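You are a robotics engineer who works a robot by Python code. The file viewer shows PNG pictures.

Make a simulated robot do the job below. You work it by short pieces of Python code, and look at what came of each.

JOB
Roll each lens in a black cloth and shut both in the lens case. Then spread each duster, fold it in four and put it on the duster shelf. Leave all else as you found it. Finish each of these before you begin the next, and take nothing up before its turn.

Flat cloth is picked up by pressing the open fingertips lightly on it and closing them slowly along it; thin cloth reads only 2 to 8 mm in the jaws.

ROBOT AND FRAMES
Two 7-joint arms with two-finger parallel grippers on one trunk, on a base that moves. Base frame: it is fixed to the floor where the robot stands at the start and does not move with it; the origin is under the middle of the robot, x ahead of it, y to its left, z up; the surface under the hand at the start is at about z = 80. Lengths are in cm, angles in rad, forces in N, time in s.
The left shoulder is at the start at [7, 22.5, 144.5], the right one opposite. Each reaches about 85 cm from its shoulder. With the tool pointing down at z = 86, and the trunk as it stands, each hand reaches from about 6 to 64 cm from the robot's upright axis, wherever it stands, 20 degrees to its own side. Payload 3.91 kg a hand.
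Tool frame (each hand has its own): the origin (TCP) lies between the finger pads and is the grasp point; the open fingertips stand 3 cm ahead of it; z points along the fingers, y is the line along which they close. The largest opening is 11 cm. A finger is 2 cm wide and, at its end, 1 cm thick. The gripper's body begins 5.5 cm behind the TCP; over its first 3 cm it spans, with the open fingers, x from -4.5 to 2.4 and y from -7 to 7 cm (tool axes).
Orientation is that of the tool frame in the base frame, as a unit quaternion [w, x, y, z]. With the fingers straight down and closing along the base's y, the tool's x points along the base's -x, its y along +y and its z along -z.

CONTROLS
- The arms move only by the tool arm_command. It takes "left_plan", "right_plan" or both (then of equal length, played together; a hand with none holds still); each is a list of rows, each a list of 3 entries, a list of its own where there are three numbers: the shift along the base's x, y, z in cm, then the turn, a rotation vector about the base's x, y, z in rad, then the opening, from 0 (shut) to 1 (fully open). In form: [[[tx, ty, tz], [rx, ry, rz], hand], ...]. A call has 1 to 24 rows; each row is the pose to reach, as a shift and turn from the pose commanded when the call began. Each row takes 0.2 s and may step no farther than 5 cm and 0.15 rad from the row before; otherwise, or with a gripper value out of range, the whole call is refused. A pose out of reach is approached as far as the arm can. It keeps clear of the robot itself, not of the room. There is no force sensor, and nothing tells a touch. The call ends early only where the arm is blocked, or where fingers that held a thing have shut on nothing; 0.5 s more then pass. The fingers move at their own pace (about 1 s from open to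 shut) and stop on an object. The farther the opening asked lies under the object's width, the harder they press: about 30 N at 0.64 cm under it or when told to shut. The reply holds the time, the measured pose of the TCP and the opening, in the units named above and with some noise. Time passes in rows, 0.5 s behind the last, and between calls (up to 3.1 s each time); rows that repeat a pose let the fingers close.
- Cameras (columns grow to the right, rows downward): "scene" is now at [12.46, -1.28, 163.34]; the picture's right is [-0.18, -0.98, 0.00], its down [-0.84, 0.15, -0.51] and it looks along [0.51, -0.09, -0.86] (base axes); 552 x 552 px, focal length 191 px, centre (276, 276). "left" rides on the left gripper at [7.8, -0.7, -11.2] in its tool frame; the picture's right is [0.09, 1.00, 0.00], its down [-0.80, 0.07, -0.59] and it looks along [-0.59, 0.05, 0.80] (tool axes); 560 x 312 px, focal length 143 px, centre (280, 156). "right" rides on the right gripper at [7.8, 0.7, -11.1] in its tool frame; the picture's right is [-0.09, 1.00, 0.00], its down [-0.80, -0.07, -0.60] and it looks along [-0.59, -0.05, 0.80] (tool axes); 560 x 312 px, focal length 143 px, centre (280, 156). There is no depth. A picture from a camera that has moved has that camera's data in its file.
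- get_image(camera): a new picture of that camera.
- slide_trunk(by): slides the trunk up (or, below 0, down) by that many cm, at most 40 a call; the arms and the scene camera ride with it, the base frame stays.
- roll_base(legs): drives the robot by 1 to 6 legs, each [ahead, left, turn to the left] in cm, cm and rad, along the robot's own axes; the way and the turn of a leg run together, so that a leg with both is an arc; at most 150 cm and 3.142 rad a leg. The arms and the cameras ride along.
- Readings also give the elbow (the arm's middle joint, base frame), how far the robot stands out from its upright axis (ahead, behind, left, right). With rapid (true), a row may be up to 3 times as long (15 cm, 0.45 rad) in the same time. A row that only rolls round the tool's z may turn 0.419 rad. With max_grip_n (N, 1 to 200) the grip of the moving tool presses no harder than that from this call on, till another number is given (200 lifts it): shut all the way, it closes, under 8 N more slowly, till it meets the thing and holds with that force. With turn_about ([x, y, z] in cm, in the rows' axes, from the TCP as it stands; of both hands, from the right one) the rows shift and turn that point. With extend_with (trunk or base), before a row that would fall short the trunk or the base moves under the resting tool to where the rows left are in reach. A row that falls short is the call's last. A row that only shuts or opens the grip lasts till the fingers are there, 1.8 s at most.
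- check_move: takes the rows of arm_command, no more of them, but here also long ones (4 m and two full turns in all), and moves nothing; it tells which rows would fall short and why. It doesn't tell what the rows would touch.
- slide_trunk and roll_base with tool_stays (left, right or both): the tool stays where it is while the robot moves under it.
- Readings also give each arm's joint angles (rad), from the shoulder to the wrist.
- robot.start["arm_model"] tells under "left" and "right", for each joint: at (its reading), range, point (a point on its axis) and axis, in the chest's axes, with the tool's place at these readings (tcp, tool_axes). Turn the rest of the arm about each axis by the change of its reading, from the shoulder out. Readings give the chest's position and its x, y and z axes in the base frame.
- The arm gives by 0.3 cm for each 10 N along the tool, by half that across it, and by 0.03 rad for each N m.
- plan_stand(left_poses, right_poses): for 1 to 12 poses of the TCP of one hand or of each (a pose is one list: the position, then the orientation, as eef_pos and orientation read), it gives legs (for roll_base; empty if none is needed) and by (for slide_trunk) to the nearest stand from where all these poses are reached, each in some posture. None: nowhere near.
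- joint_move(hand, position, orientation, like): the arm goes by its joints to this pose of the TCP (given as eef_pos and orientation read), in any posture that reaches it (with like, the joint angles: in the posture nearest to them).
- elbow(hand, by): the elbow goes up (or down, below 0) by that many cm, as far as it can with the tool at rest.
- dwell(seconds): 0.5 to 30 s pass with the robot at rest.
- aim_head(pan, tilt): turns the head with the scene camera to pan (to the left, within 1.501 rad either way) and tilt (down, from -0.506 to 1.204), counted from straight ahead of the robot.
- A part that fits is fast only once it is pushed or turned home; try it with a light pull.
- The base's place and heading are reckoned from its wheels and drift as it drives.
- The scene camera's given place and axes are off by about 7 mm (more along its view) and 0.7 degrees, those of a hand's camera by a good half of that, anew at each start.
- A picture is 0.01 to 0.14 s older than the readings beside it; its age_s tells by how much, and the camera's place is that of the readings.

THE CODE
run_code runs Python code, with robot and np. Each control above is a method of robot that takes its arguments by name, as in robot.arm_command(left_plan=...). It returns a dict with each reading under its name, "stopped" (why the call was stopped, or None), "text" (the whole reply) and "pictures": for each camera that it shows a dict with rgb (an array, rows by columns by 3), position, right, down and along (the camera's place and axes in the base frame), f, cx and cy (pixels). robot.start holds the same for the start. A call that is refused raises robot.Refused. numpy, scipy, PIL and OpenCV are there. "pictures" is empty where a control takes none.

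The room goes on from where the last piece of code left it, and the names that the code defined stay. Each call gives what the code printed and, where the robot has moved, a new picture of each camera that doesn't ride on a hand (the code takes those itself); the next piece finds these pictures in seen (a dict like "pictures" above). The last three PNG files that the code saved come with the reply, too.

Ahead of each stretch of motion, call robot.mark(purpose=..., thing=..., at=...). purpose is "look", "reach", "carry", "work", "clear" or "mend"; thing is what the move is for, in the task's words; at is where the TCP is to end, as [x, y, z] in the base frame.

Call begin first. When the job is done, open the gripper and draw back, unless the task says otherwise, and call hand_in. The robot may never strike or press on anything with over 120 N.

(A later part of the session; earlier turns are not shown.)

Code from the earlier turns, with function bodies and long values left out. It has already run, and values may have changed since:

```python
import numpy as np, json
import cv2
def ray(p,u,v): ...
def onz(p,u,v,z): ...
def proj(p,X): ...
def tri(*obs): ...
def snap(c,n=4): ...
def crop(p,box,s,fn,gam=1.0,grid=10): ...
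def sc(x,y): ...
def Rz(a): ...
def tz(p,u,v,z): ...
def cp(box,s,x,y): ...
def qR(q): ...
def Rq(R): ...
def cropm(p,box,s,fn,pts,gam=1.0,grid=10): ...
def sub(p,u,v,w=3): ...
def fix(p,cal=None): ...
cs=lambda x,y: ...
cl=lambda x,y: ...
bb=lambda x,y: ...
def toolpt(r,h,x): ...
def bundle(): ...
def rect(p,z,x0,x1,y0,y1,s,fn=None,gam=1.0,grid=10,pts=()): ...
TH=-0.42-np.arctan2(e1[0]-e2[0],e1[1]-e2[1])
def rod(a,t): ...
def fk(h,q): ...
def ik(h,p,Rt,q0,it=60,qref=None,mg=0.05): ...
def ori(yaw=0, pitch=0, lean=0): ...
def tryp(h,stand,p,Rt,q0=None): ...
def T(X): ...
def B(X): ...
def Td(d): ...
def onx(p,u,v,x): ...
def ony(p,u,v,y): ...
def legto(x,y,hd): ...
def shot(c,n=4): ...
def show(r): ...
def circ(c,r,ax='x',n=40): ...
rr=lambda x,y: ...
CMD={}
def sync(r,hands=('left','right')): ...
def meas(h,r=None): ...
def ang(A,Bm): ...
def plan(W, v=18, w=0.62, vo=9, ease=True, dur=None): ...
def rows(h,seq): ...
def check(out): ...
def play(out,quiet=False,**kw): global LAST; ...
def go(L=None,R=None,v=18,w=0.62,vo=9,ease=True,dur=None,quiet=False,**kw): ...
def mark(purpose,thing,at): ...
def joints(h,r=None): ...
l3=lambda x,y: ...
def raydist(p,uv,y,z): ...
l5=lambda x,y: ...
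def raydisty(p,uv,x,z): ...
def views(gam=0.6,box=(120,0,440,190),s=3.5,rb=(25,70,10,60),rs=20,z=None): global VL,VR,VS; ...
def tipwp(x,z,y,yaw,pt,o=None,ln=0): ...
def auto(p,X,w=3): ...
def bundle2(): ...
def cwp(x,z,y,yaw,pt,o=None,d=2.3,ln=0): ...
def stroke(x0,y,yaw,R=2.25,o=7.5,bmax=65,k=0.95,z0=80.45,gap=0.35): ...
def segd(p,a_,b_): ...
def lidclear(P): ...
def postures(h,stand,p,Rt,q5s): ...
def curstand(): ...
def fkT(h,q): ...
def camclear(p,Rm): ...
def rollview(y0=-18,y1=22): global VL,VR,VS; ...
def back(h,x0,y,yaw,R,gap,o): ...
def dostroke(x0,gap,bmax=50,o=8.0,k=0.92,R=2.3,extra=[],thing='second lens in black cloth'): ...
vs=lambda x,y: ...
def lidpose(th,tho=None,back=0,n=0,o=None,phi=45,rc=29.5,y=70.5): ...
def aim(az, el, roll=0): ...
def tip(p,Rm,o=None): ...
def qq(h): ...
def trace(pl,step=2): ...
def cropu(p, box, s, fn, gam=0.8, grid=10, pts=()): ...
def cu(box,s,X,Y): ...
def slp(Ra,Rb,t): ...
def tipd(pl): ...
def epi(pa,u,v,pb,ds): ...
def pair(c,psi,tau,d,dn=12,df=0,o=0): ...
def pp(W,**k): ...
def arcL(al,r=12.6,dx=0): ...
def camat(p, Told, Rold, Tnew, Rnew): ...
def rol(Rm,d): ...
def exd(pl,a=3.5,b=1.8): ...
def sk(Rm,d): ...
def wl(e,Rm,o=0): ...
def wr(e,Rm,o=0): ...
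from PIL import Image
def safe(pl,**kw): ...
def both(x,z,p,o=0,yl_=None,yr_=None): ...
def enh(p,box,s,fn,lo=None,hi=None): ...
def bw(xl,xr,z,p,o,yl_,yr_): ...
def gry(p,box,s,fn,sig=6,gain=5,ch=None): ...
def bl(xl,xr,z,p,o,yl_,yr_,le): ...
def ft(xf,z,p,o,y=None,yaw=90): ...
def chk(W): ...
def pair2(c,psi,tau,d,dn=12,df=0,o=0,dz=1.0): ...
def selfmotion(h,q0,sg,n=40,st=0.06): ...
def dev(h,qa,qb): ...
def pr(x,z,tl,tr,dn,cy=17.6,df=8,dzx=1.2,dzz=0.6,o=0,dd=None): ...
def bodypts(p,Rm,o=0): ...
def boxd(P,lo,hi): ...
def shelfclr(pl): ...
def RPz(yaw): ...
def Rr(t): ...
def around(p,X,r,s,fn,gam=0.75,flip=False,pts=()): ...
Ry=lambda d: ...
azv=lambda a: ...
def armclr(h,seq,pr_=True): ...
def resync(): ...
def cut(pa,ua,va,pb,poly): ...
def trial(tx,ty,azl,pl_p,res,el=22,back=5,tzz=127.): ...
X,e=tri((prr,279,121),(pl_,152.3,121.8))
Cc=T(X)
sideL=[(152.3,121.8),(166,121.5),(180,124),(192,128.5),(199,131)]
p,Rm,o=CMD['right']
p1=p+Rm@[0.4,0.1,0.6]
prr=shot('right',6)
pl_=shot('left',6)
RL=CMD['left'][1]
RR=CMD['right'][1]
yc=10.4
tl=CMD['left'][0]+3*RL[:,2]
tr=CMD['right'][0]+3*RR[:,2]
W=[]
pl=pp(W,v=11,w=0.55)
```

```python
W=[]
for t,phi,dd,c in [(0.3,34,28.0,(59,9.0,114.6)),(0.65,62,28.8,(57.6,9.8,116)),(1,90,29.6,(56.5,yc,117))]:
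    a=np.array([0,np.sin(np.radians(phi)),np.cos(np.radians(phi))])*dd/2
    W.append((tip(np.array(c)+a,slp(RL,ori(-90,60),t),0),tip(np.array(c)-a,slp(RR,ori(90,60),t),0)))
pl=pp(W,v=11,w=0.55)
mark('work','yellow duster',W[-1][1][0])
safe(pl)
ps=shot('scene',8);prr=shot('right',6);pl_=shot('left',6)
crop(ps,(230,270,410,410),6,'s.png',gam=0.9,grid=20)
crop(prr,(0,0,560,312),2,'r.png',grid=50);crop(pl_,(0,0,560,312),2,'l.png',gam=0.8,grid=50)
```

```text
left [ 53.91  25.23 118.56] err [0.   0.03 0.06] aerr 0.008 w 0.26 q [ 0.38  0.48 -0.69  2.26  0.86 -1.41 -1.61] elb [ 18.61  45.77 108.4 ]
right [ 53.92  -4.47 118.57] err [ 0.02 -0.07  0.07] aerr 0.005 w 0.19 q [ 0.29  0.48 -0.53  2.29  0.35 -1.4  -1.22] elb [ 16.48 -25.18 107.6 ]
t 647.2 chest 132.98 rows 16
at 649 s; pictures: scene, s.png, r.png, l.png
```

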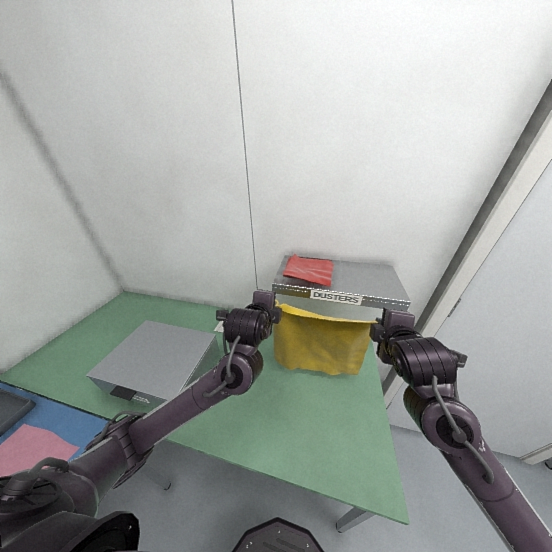

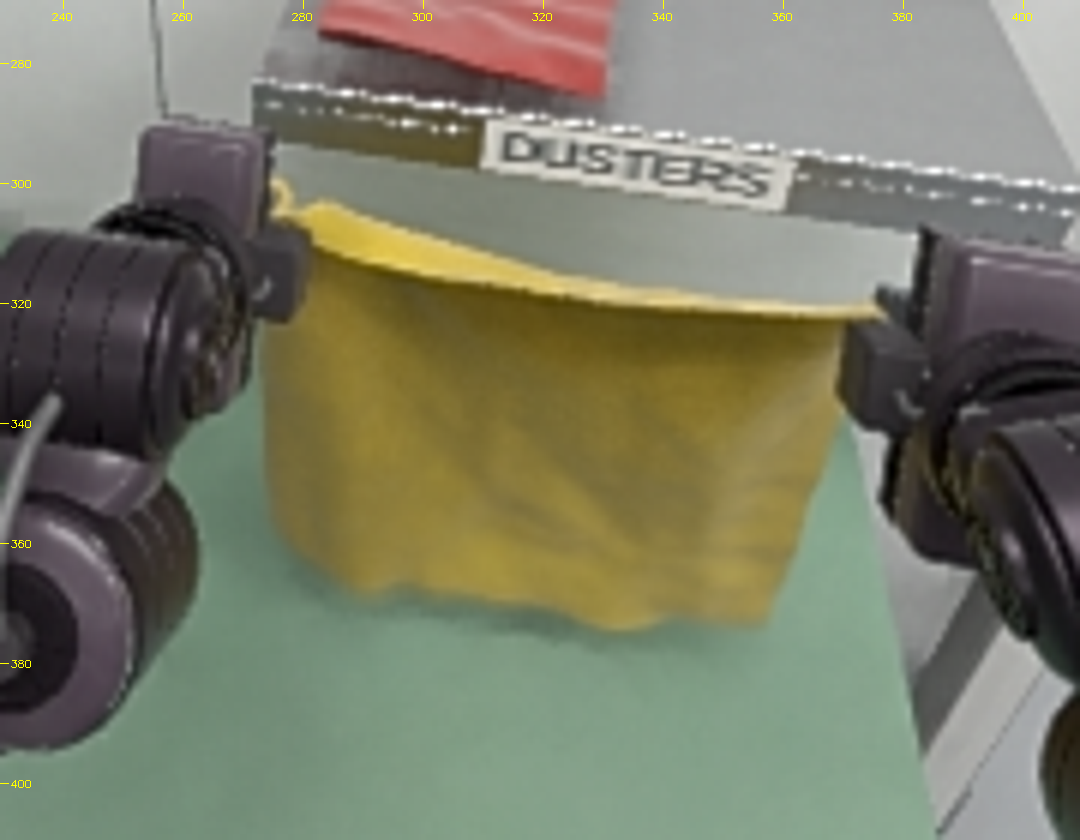

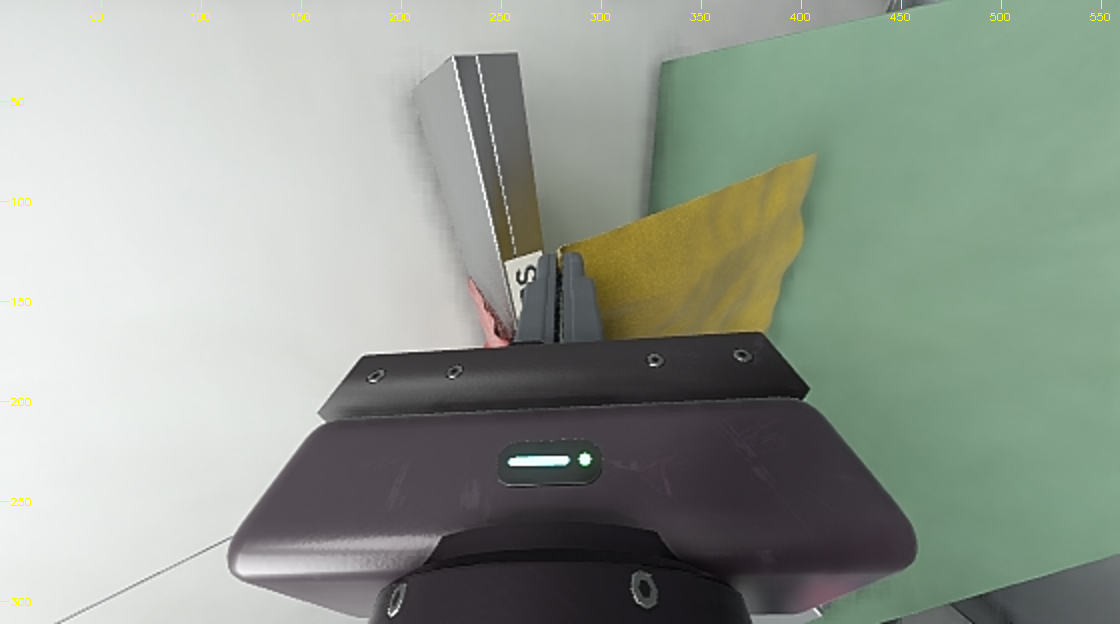

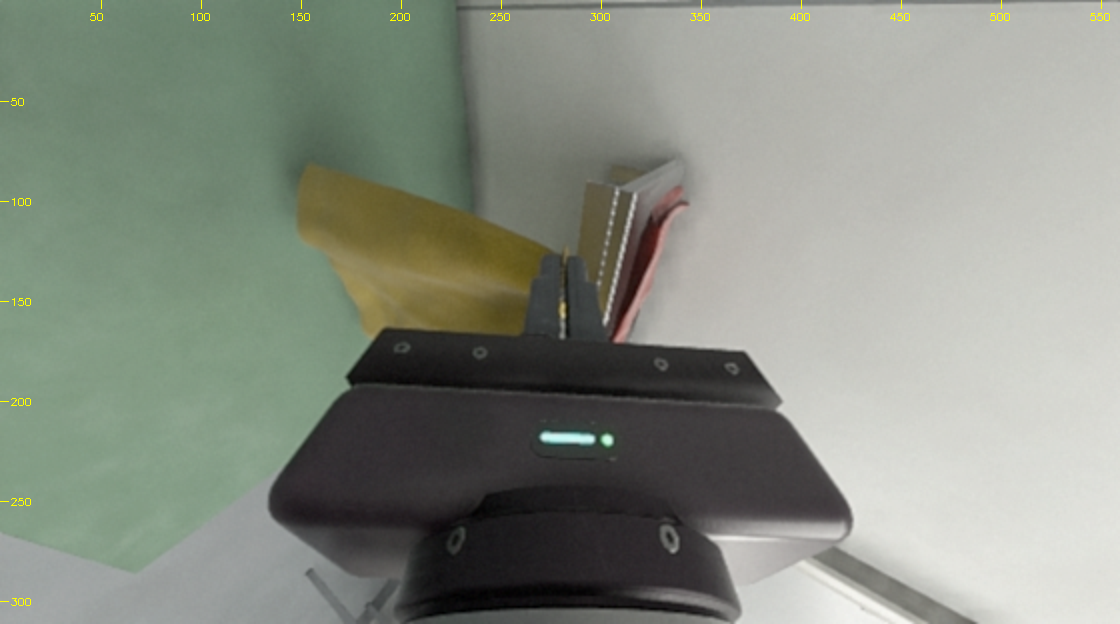

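```python
X,e=tri((ps,276,355),(pl_,154,82));print('B?',T(X),e)
X,e=tri((ps,357.5,373.5),(prr,408,77));print('D',T(X),e)
def lay(x,z,p,sp,o=0): return bw(x,x,z,p,o,yc+sp/2,yc-sp/2)
W=[lay(60.8,115,60,30.2),lay(60,111,58,30.4),lay(52.7,102.5,55,30.4),lay(41,91,55,30.4),lay(32,82.4,60,30.4)]
pl=pp(W,v=[9,12,16,16,13])
print(len(pl['left']),check(pl),shelfclr(pl))
```

```text
B? [58.42 25.81 87.9 ] [array([-1.1,  1.4]), array([4.4, 1.8])]
D [59.45 -5.6  86.62] [array([0.4, 0.9]), array([-2. ,  0.8])]
20 every row is in reach {'left': [7.8, 6.0, 4.6, 4.5, 5.2, 7.1, 10.2, 13.6, 16.2, 18.7, 21.4, 24.3, 27.1, 29.8, 32.5, 35.2, 37.8, 40.3, 42.2, 43.0], 'right': [7.8, 6.0, 4.6, 4.5, 5.2, 7.1, 10.2, 13.6, 16.2, 18.7, 21.4, 24.3, 27.1, 29.8, 32.5, 35.2, 37.8, 40.3, 42.2, 43.0]}
at 649 s; pictures: scene
```

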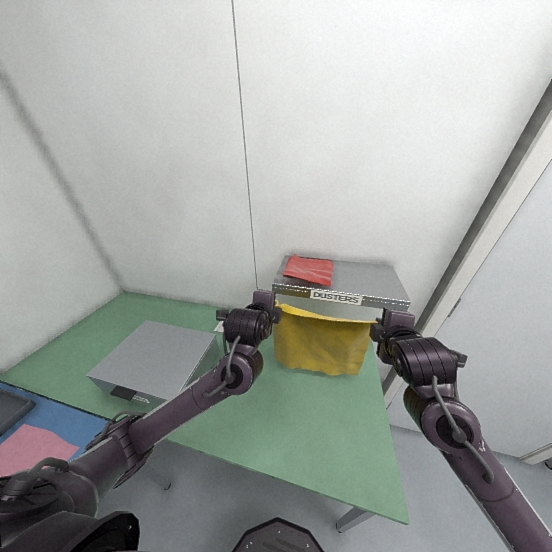

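```python
mark('work','yellow duster',W[-1][1][0])
safe(pl)
ps=shot('scene',10);prr=shot('right',6);pl_=shot('left',6)
rect(ps,80.3,25,70,-13,34,22,'s.png',gam=0.9,grid=5)
crop(prr,(0,0,560,312),2,'r.png',grid=50);crop(pl_,(0,0,560,312),2,'l.png',gam=0.8,grid=50)
```

```text
left [29.39 25.58 83.99] err [-0.01 -0.02  0.09] aerr 0.006 w 0.26 q [-0.77  0.38 -0.59  1.92  0.67 -0.05 -1.41] elb [-11.26  42.99 111.5 ]
right [29.33 -4.82 84.04] err [-0.07 -0.02  0.14] aerr 0.004 w 0.19 q [-0.43  0.65 -1.06  1.88  1.05 -0.23 -1.19] elb [ -2.71 -28.79 109.9 ]
t 654.1 chest 132.98 rows 20
at 654 s; pictures: scene, s.png, r.png, l.png
```

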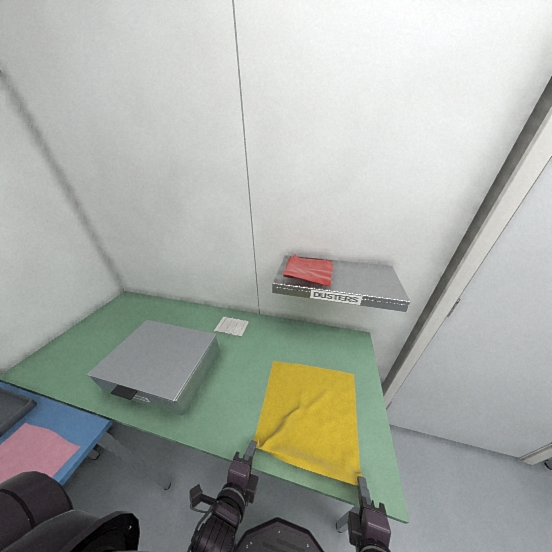

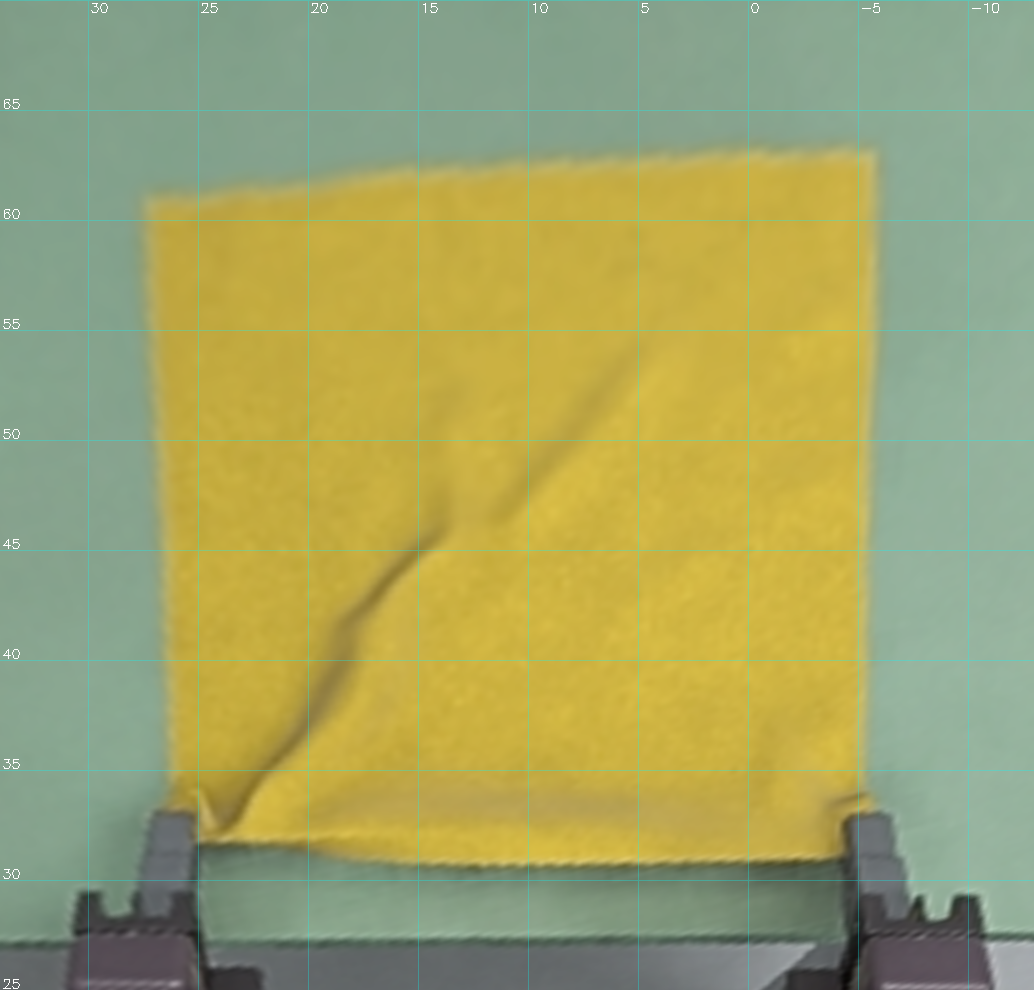

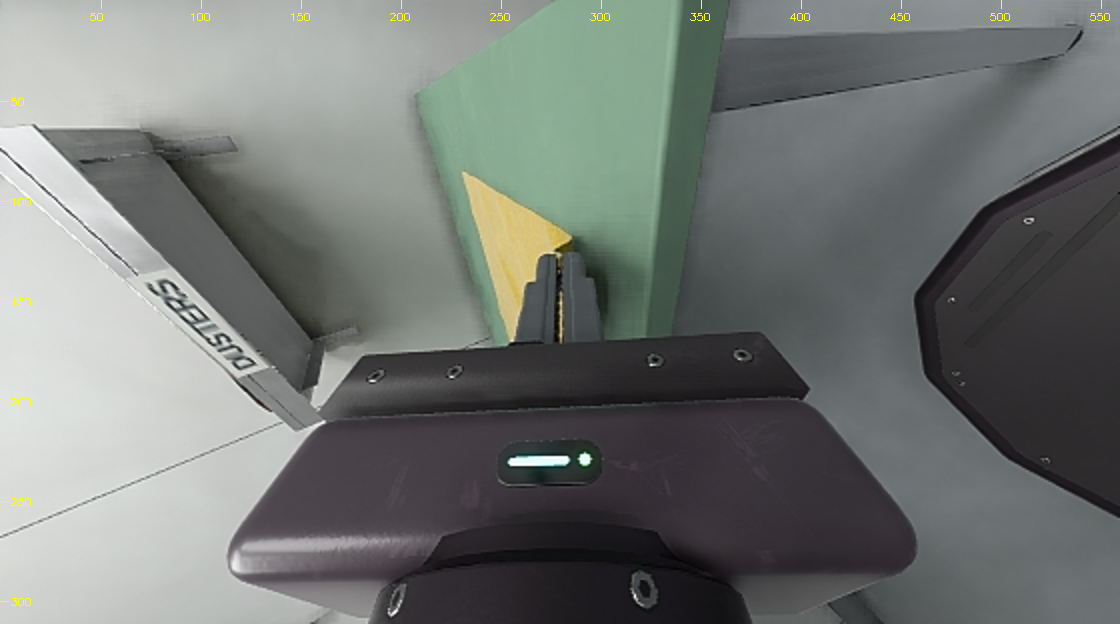

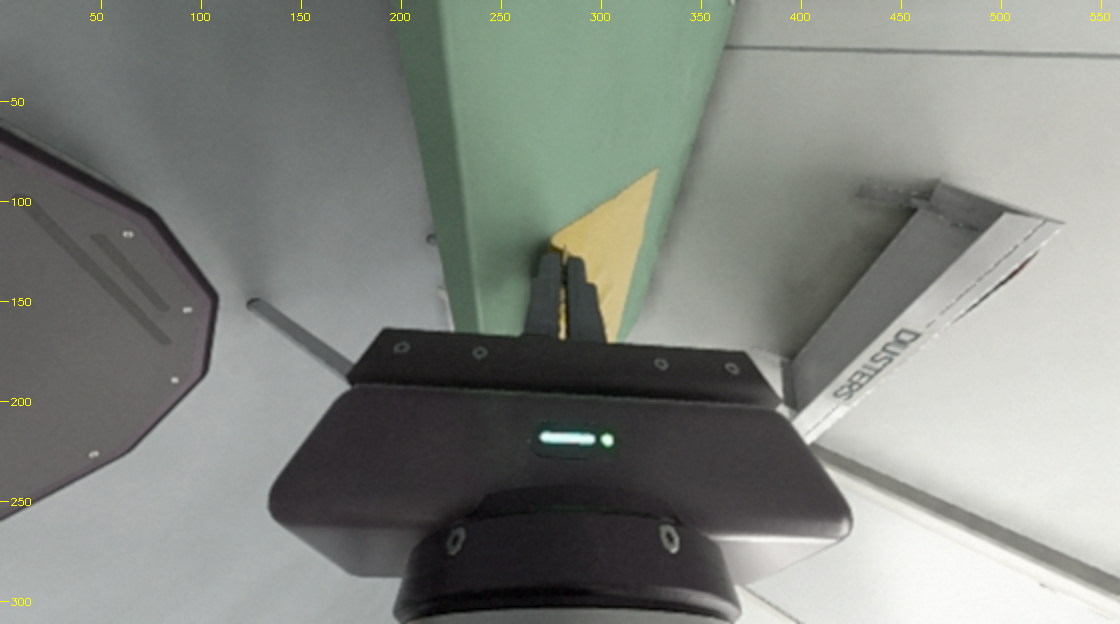

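```python
def rel(xl,xr,z,p,o,yl_,yr_):
    # keeps the lower finger where the shut tip would be
    a=np.radians(p);dx,dz=o/2*np.cos(a),o/2*np.sin(a)
    return bw(xl+dx,xr+dx,z+dz,p,o,yl_,yr_)
W=[bw(31.7,31.0,81.6,60,0,24.6,-6.1)]
safe(pp(W,v=4))
ps=shot('scene',8);rect(ps,80.3,25,70,-13,34,16,'l.png',gam=0.9,grid=5)
mark('clear','yellow duster',(25,24.6,86))
W=[rel(31.7,31.0,81.5,60,2.8,24.6,-6.1),rel(29.5,29.0,81.3,60,3,24.6,-6.1),rel(26.3,26.5,81.5,58,3,24.6,-6.1)]
safe(pp(W,dur=[0.8,0.5,0.5]))
ps=shot('scene',10);prr=shot('right',6);pl_=shot('left',6)
rect(ps,80.3,23,68,-13,34,22,'s.png',gam=0.9,grid=5)
a=cv2.resize(pl_['rgb'][50:190,200:380],None,fx=3.2,fy=3.2,interpolation=cv2.INTER_CUBIC);b=cv2.resize(prr['rgb'][50:190,190:370],None,fx=3.2,fy=3.2,interpolation=cv2.INTER_CUBIC)
Image.fromarray(np.hstack([a,b])).save('r.png')
```

```text
left [29.07 24.51 83.22] err [-0.04 -0.09  0.12] aerr 0.006 w 0.26 q [-0.75  0.35 -0.62  1.89  0.68 -0.03 -1.42] elb [-11.24  42.01 111.  ]
right [28.32 -6.16 83.25] err [-0.08 -0.06  0.15] aerr 0.003 w 0.19 q [-0.46  0.68 -1.06  1.86  1.05 -0.2  -1.14] elb [ -2.91 -29.54 110.6 ]
t 655.6 chest 132.98 rows 5
left [24.52 24.56 84.48] err [-0.03 -0.04  0.12] aerr 0.005 w 2.82 q [-0.89  0.37 -0.63  1.97  0.72  0.01 -1.45] elb [-13.82  42.79 113.8 ]
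right [24.74 -6.08 84.46] err [-0.01  0.02  0.1 ] aerr 0.005 w 3.07 q [-0.54  0.71 -1.09  1.93  1.11 -0.18 -1.19] elb [ -4.44 -30.27 112.  ]
t 658.9 chest 132.99 rows 11
at 659 s; pictures: scene, l.png, s.png, r.png
```

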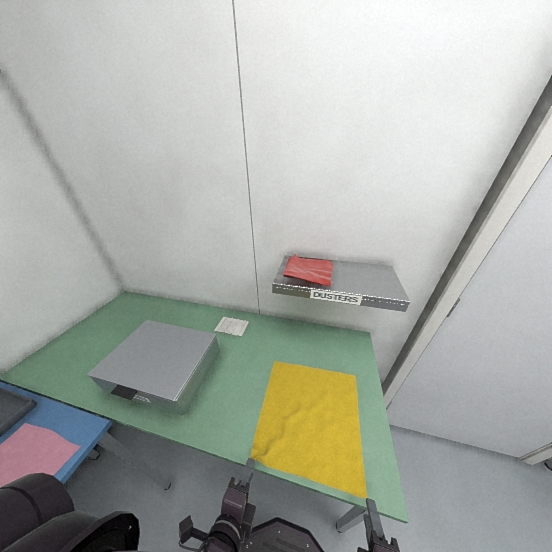

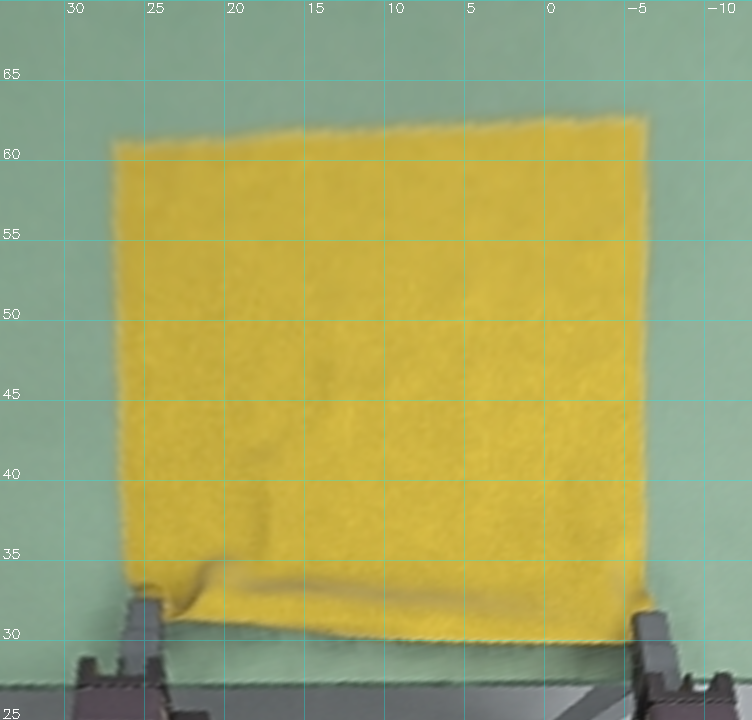

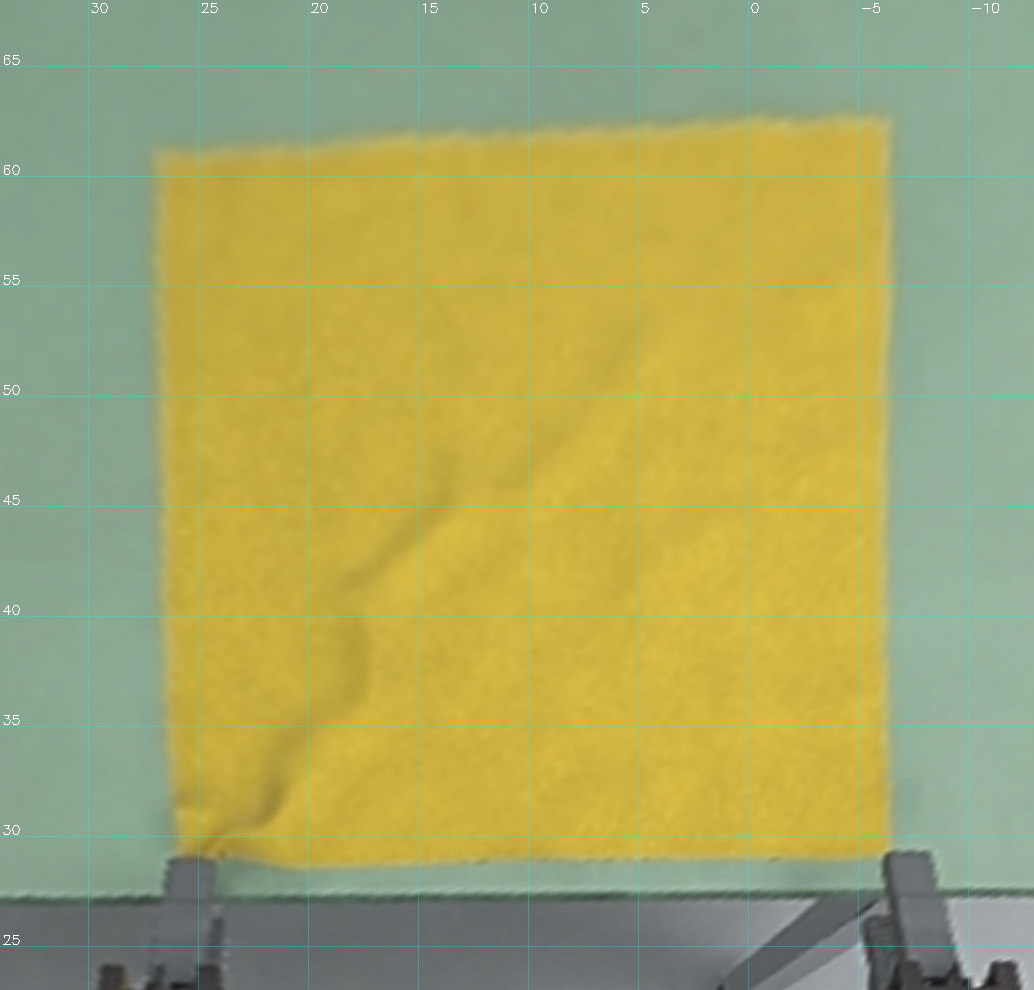

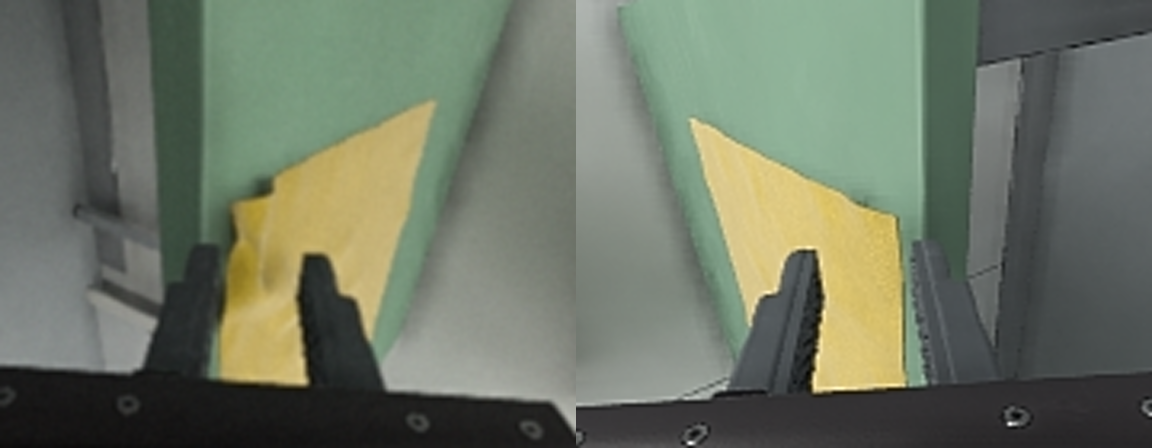

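```python
def outline(p,z=80.25,box=(23,70,-14,36),s=20,thr=0.0):
    im=rect(p,z,*box,s,grid=0).astype(float)
    m=((im[...,0]-im[...,2])>55)&(im[...,0]>im[...,1])
    m=cv2.morphologyEx(m.astype(np.uint8),cv2.MORPH_OPEN,np.ones((5,5),np.uint8))
    X=box[1]-(np.arange(m.shape[0])+.5)/s;Y=box[3]-(np.arange(m.shape[1])+.5)/s
    return m,X,Y
m,X,Y=outline(ps)
for y in (26.3,25.5,23,20,15,10,5,0,-3,-5,-5.8):
    j=np.abs(Y-y).argmin();i=np.where(m[:,j])[0];print('y',y,'x',X[i.max()].round(2),X[i.min()].round(2))
for x in (30,33,40,45,50,55,60,61.5):
    i=np.abs(X-x).argmin();j=np.where(m[i])[0];print('x',x,'y',Y[j.max()].round(2),Y[j.min()].round(2))
yl_,yr_=25.6,-5.1
W=[bw(27,27,87,52,3,25,-5.8),bw(40,41,91,32,3,25.3,-5.5),bw(55,56.5,86.5,8,3,yl_,yr_),bw(60.2,61.6,82.3,-4,3,yl_,yr_),bw(60.4,61.85,80.05,-5,3,yl_,yr_)]
pl=pp(W,v=[12,22,22,12,5]);print(len(pl['left']),check(pl),shelfclr(pl))
```

```text
y 26.3 x 33.88 61.02
y 25.5 x 29.17 61.02
y 23 x 29.08 61.18
y 20 x 28.58 61.28
y 15 x 28.72 61.82
y 10 x 28.92 61.92
y 5 x 28.98 62.18
y 0 x 29.02 62.58
y -3 x 28.98 62.48
y -5 x 29.02 62.62
y -5.8 x 29.12 62.58
x 30 y -6.48 25.88
x 33 y -6.38 26.22
x 40 y -6.23 26.52
x 45 y -6.27 26.52
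x 50 y -6.33 26.68
x 55 y -6.48 26.78
x 60 y -6.38 26.78
x 61.5 y -6.42 18.12
19 every row is in reach {'left': [46.3, 45.2, 44.1, 41.7, 37.5, 32.5, 27.9, 24.0, 19.9, 15.9, 12.9, 9.5, 7.9, 8.1, 9.5, 10.5, 11.4, 12.0, 12.3], 'right': [46.2, 45.2, 44.1, 41.7, 37.2, 31.9, 27.1, 22.9, 18.7, 14.8, 11.5, 8.2, 7.2, 8.0, 9.4, 10.4, 11.3, 11.9, 12.2]}
at 659 s; pictures: scene
```

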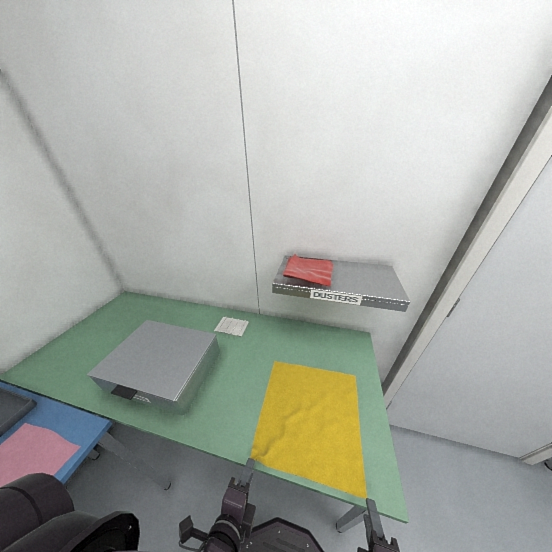

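```python
mark('reach','yellow duster',W[-1][1][0])
pl=pp(W[:-1],v=[12,22,22,12])
safe(pl)
prr=shot('right',8);pl_=shot('left',8)
a=rect(pl_,80.2,55,67,20,32,45,gam=0.8,grid=1);b=rect(prr,80.2,55,67,-11,1,45,gam=0.9,grid=1)
Image.fromarray(np.hstack([a,b])).save('r.png')
print(fkT('left',qq('left'))[2][3:6].round(1),fkT('right',qq('right'))[2][3:6].round(1))
```

```text
left [60.34 25.62 85.37] err [-0.07  0.02  0.08] aerr 0.002 w 2.82 q [ 0.65 -0.15 -0.12  0.79  0.58 -1.51 -1.96] elb [ 26.72  28.25 110.7 ]
right [61.78 -5.12 85.41] err [-0.03 -0.02  0.12] aerr 0.007 w 3.07 q [ 0.68 -0.08 -0.09  0.77 -0.   -1.51 -1.45] elb [ 27.33  -9.47 111.  ]
t 663.3 chest 132.94 rows 16
[[ 27.1  28.2 110.7]
 [ 54.7  22.7 105.6]
 [ 61.6  25.5 104.7]] [[ 27.6  -9.5 111. ]
 [ 55.5  -6.1 105.7]
 [ 62.9  -5.2 104.8]]
at 663 s; pictures: scene, r.png
```

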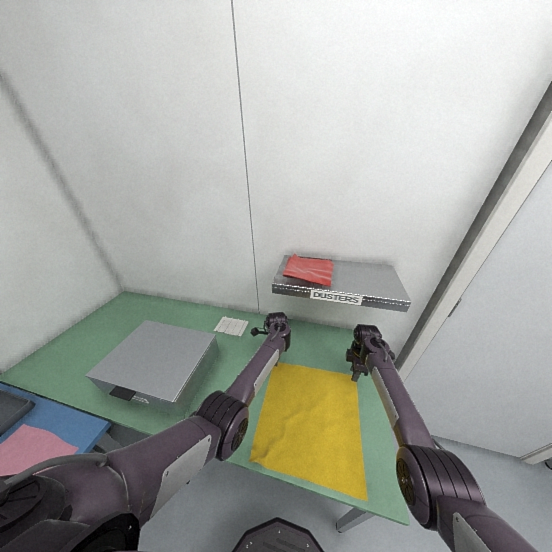

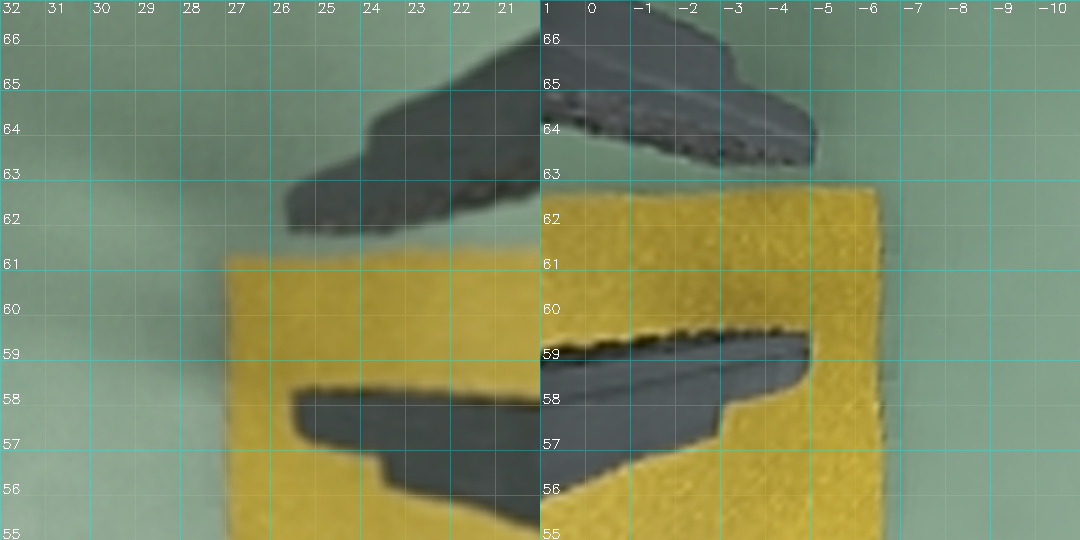

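```python
yl_,yr_=25.75,-5.3
safe(pp([bw(60.5,62.05,81.0,-5,3,yl_,yr_),bw(60.5,62.05,80.05,-5,3,yl_,yr_)],v=[5,3]))
play(pp([bw(59.5,61.05,80.02,-5,0,yl_,yr_)],dur=[1.6],ease=False))
prr=shot('right',6);pl_=shot('left',6)
def pairpic(fn='r.png',rows=(90,175),half=50,s=5.5):
    a=cv2.resize(pl_['rgb'][rows[0]:rows[1],282-half:282+half][::-1,::-1],None,fx=s,fy=s,interpolation=cv2.INTER_CUBIC);b=cv2.resize(prr['rgb'][rows[0]:rows[1],280-half:280+half][::-1,::-1],None,fx=s,fy=s,interpolation=cv2.INTER_CUBIC)
    Image.fromarray(((np.hstack([a,b])/255.)**0.75*255).astype(np.uint8)).save(fn)
pairpic()
```

```text
left [60.74 25.71 83.2 ] err [-0.02 -0.04  0.16] aerr 0.006 w 2.82 q [ 0.71 -0.16 -0.05  0.64  0.51 -1.42 -1.92] elb [ 27.96  27.95 111.9 ]
right [62.3  -5.35 83.19] err [-0.01 -0.05  0.15] aerr 0.006 w 3.04 q [ 0.77 -0.09 -0.07  0.56 -0.01 -1.41 -1.45] elb [ 29.3   -9.43 112.9 ]
t 664.6 chest 132.96 rows 5
left [59.89 25.7  83.22] err [ 0.12 -0.05  0.21] aerr 0.004 w 0.32 q [ 0.67 -0.15 -0.08  0.71  0.54 -1.46 -1.94] elb [ 27.03  28.07 111.  ]
right [61.28 -5.35 83.15] err [-0.03 -0.05  0.14] aerr 0.009 w 0.0 q [ 0.7  -0.08 -0.08  0.68 -0.02 -1.45 -1.45] elb [ 27.68  -9.53 111.3 ]
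t 666.5 chest 132.94 rows 8
at 667 s; pictures: scene, r.png
```

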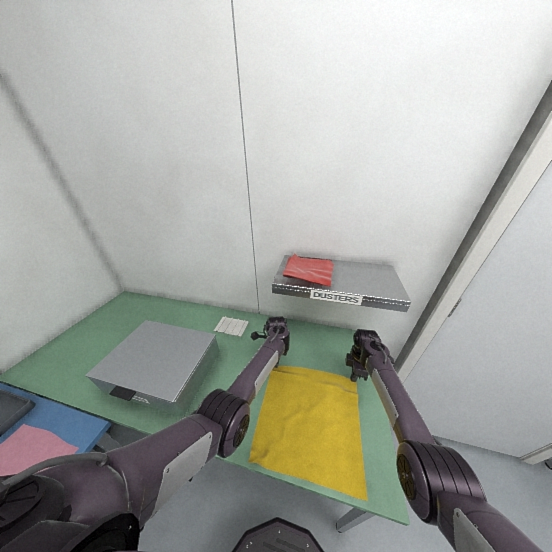

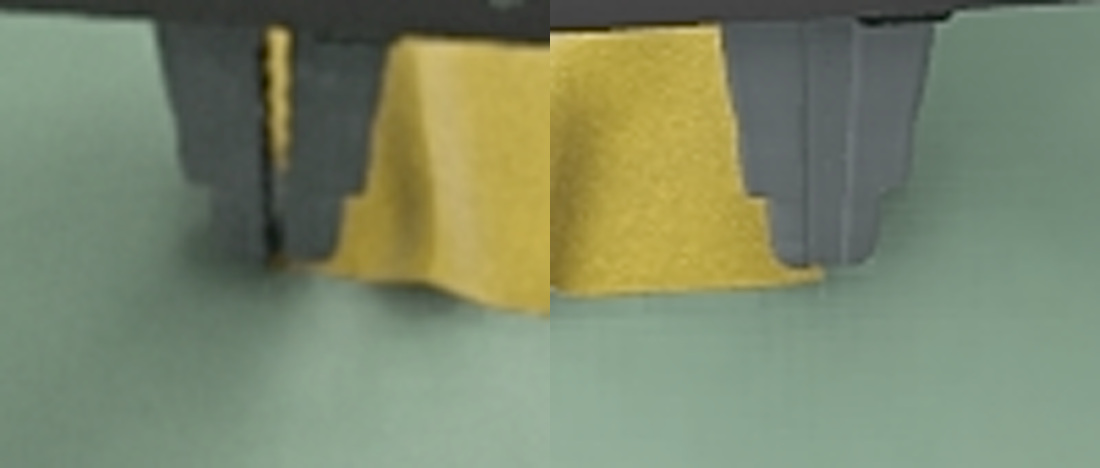

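```python
mark('mend','yellow duster',(60.6,-5.3,83))
Rq=ori(90,-3.5)
safe(plan({'right':[tip((61.0,-5.3,80.9),Rq,0.3),tip((60.5,-5.3,81.2),Rq,3)]},dur=[0.3,0.5],ease=False))
prr=shot('right',8);ps=shot('scene',8)
rect(prr,80.2,54,66,-11,3,50,'r.png',gam=0.9,grid=1)
rect(ps,80.3,23,68,-13,34,22,'s.png',gam=0.9,grid=5)
```

```text
right [60.59 -5.36 84.23] err [-0.09 -0.06  0.04] aerr 0.007 w 3.01 q [ 0.62 -0.08 -0.09  0.82 -0.02 -1.51 -1.44] elb [ 26.11  -9.71 109.9 ]
t 667.7 chest 132.94 rows 4
at 668 s; pictures: scene, r.png, s.png
```

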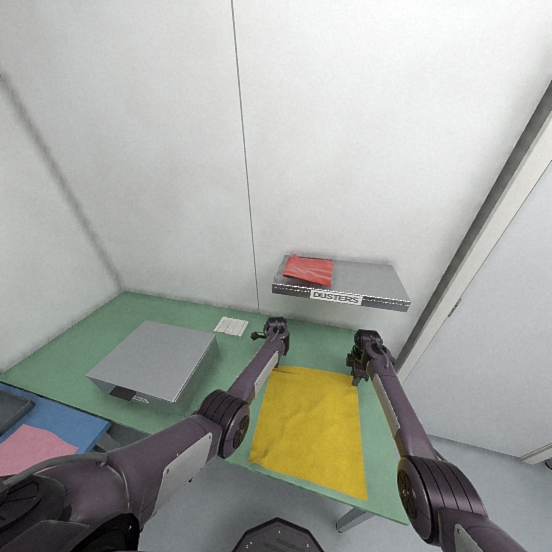

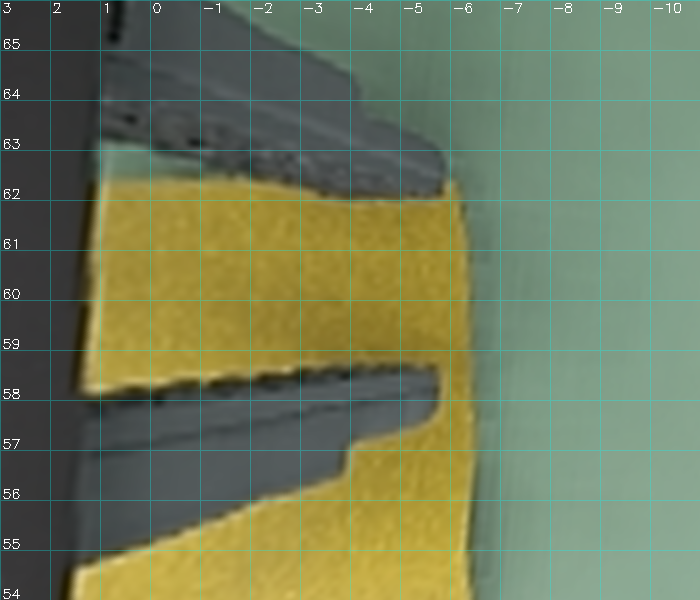

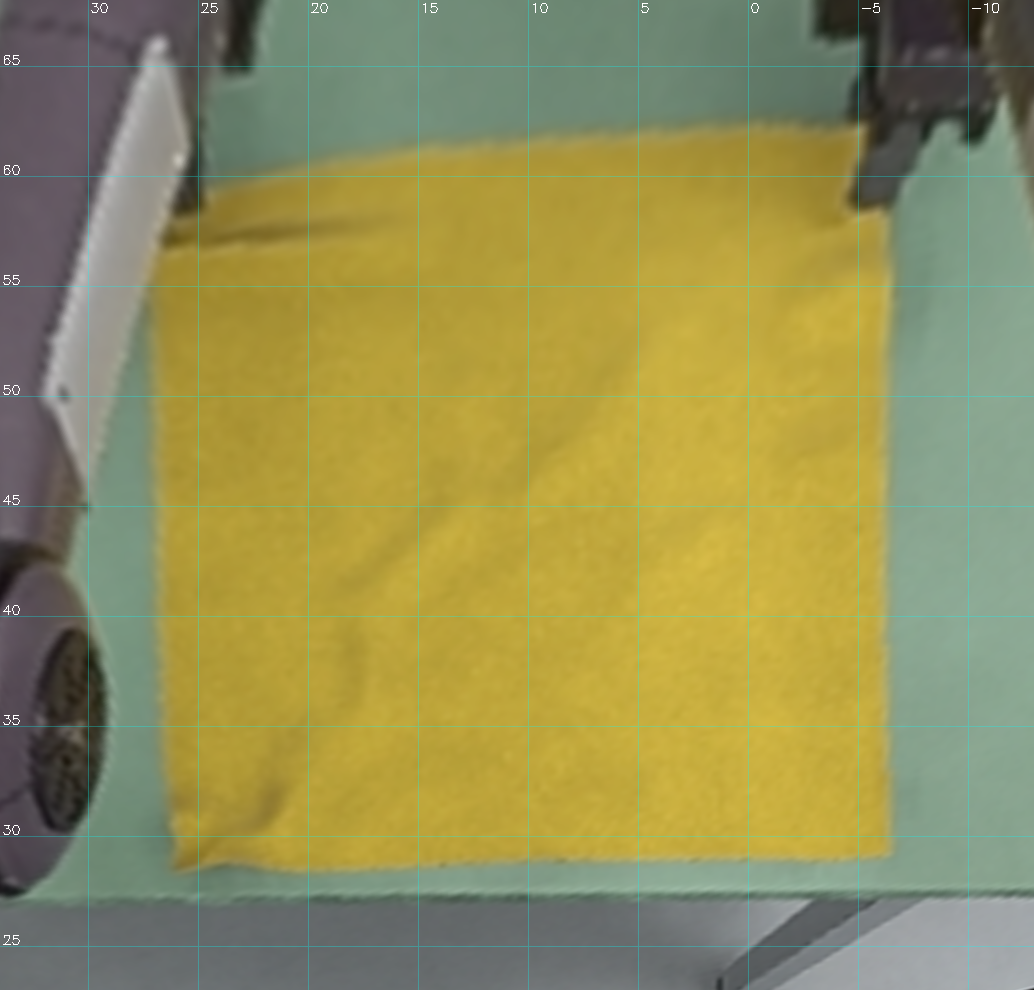

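```python
safe(plan({'right':[tip((61.6,-5.15,81.0),Rq,3),tip((61.65,-5.15,79.87),Rq,3)]},v=[4,3]))
play(plan({'right':[tip((60.6,-5.15,79.85),Rq,0)]},dur=[1.6],ease=False))
prr=shot('right',6);pl_=shot('left',6);pairpic()
```

```text
right [61.79 -5.21 83.13] err [-0.05 -0.06  0.27] aerr 0.007 w 2.98 q [ 0.71 -0.08 -0.09  0.65 -0.02 -1.42 -1.44] elb [ 28.    -9.49 111.6 ]
t 669.1 chest 132.95 rows 6
right [60.81 -5.12 83.11] err [0.03 0.03 0.27] aerr 0.007 w 0.19 q [ 0.64 -0.08 -0.09  0.76 -0.02 -1.46 -1.43] elb [ 26.52  -9.63 110.2 ]
t 670.9 chest 132.95 rows 8
at 671 s; pictures: scene, r.png
```

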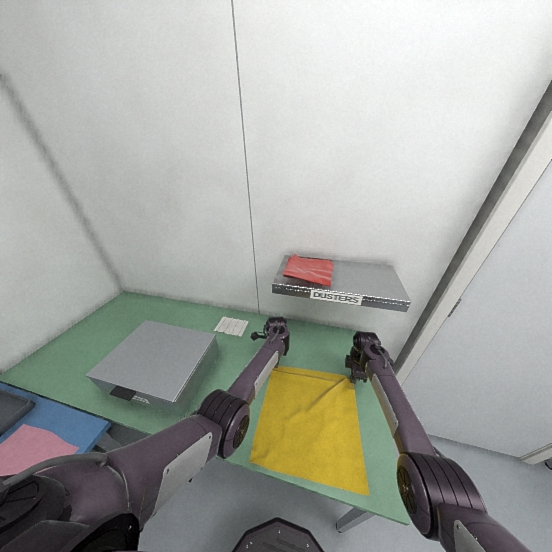

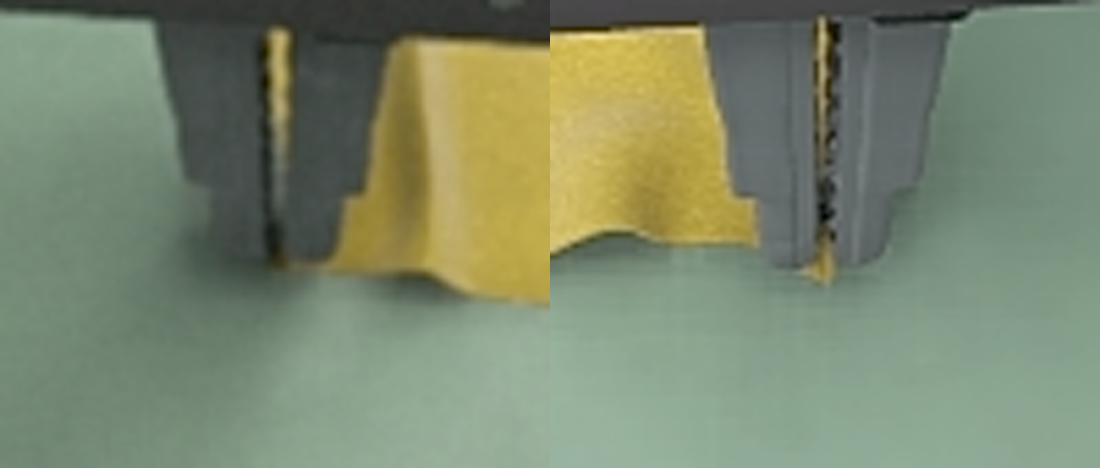

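```python
ps=shot('scene',10);prr=shot('right',10)
rect(ps,80.3,23,68,-13,34,22,'s.png',gam=0.9,grid=5)
cropu(prr,(240,90,380,180),8,'r.png',grid=10)
m,X,Y=outline(ps)
for y in (25.5,23,20,15,10,5,0,-3,-5,-5.8):
    j=np.abs(Y-y).argmin();i=np.where(m[:,j])[0];print('y',y,'x',X[i.max()].round(2),X[i.min()].round(2))
for x in (31.5,33,40,45,50,55):
    i=np.abs(X-x).argmin();j=np.where(m[i])[0];print('x',x,'y',Y[j.max()].round(2),Y[j.min()].round(2))
```

```text
y 25.5 x 28.52 58.12
y 23 x 28.62 59.52
y 20 x 28.48 59.92
y 15 x 28.67 60.48
y 10 x 29.02 60.92
y 5 x 29.28 61.32
y 0 x 29.62 61.62
y -3 x 29.78 61.08
y -5 x 29.92 59.22
y -5.8 x 30.02 50.92
x 31.5 y -6.98 26.02
x 33 y -6.83 26.22
x 40 y -6.27 26.58
x 45 y -5.98 26.58
x 50 y -5.77 26.72
x 55 y -5.62 26.88
at 671 s; pictures: s.png, r.png
```

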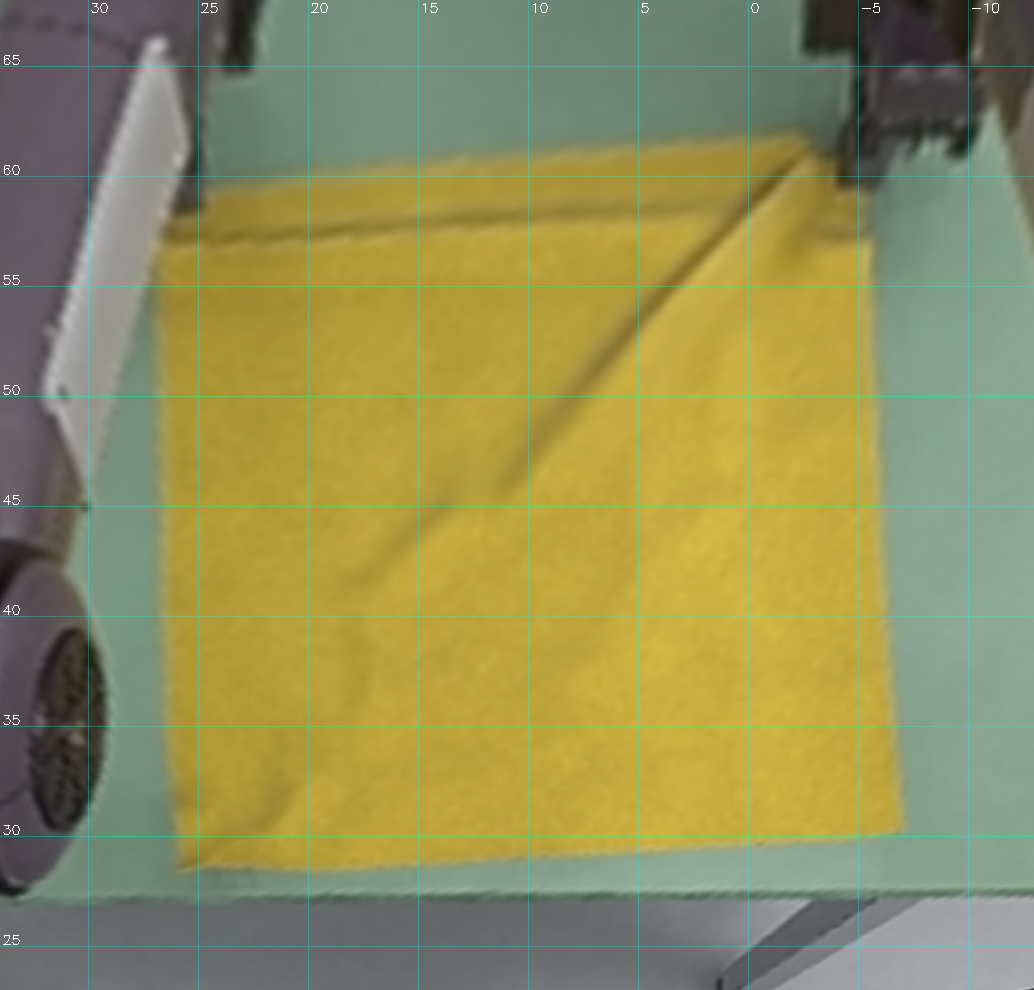

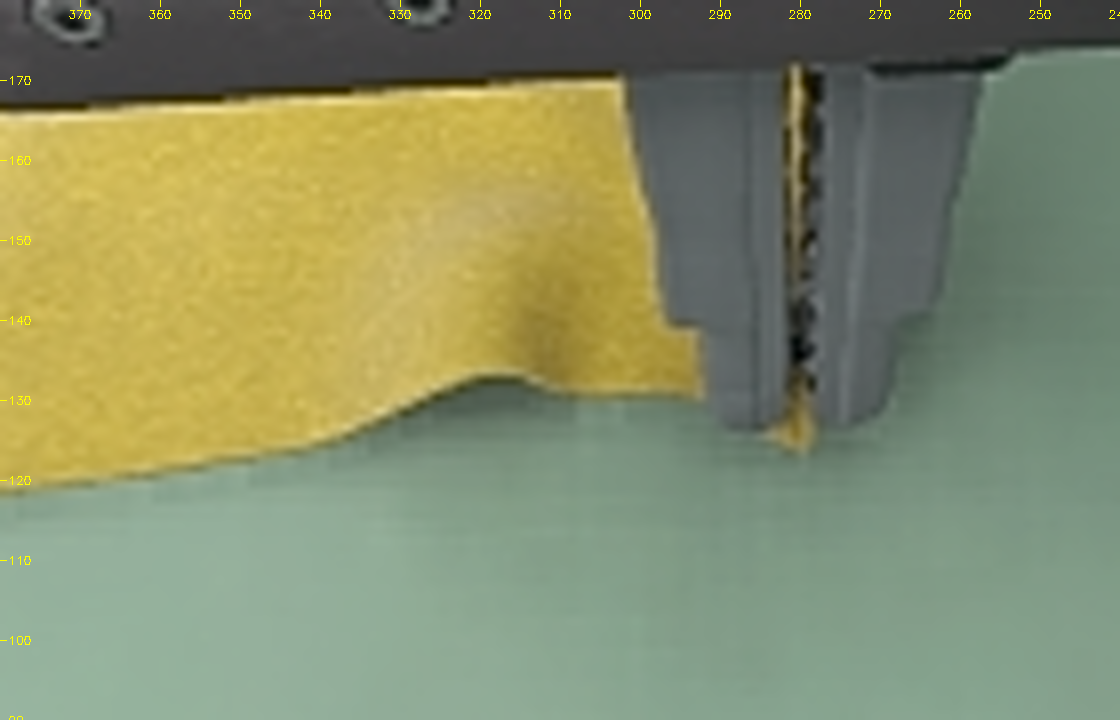

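```python
W=[bw(58.7,59.9,82.6,-2,0,25.7,-5.1),bw(53.5,54.8,88.5,14,0,25.5,-5.15),bw(45,46.4,91.5,32,0,25.3,-5.35),bw(37.5,39,88.5,48,0,25.05,-5.6),bw(33.3,34.9,84.5,56,0,24.9,-5.75)]
pl=pp(W,v=[6,12,13,13,11]);print(len(pl['left']),check(pl),shelfclr(pl))
mark('work','yellow duster',bw(30.5,32.1,81.8,60,0,24.85,-5.8)[1][0])
if safe(pl):
    ps=shot('scene',10);prr=shot('right',6);pl_=shot('left',6)
    rect(ps,80.3,23,58,-13,34,22,'s.png',gam=0.9,grid=5);pairpic(rows=(60,175),half=75,s=3.8)
```

```text
18 every row is in reach {'left': [12.1, 11.2, 10.0, 8.6, 8.2, 9.9, 12.6, 14.4, 17.1, 20.0, 22.9, 26.0, 29.2, 32.3, 34.9, 37.4, 39.3, 40.1], 'right': [12.1, 11.2, 10.0, 8.3, 7.4, 8.7, 11.6, 13.3, 15.9, 18.8, 21.6, 24.7, 27.9, 31.0, 33.6, 36.0, 37.9, 38.7]}
left [30.86 24.89 86.32] err [ 0.05 -0.01  0.14] aerr 0.006 w 0.16 q [-0.87  0.17 -0.41  2.05  0.45 -0.17 -1.6 ] elb [-14.44  37.3  112.4 ]
right [32.37 -5.74 86.3 ] err [-0.04  0.01  0.12] aerr 0.006 w 0.19 q [-0.48  0.66 -0.89  2.01  0.9  -0.37 -1.26] elb [ -3.39 -29.22 110.5 ]
t 675.7 chest 132.91 rows 18
at 676 s; pictures: scene, s.png, r.png
```

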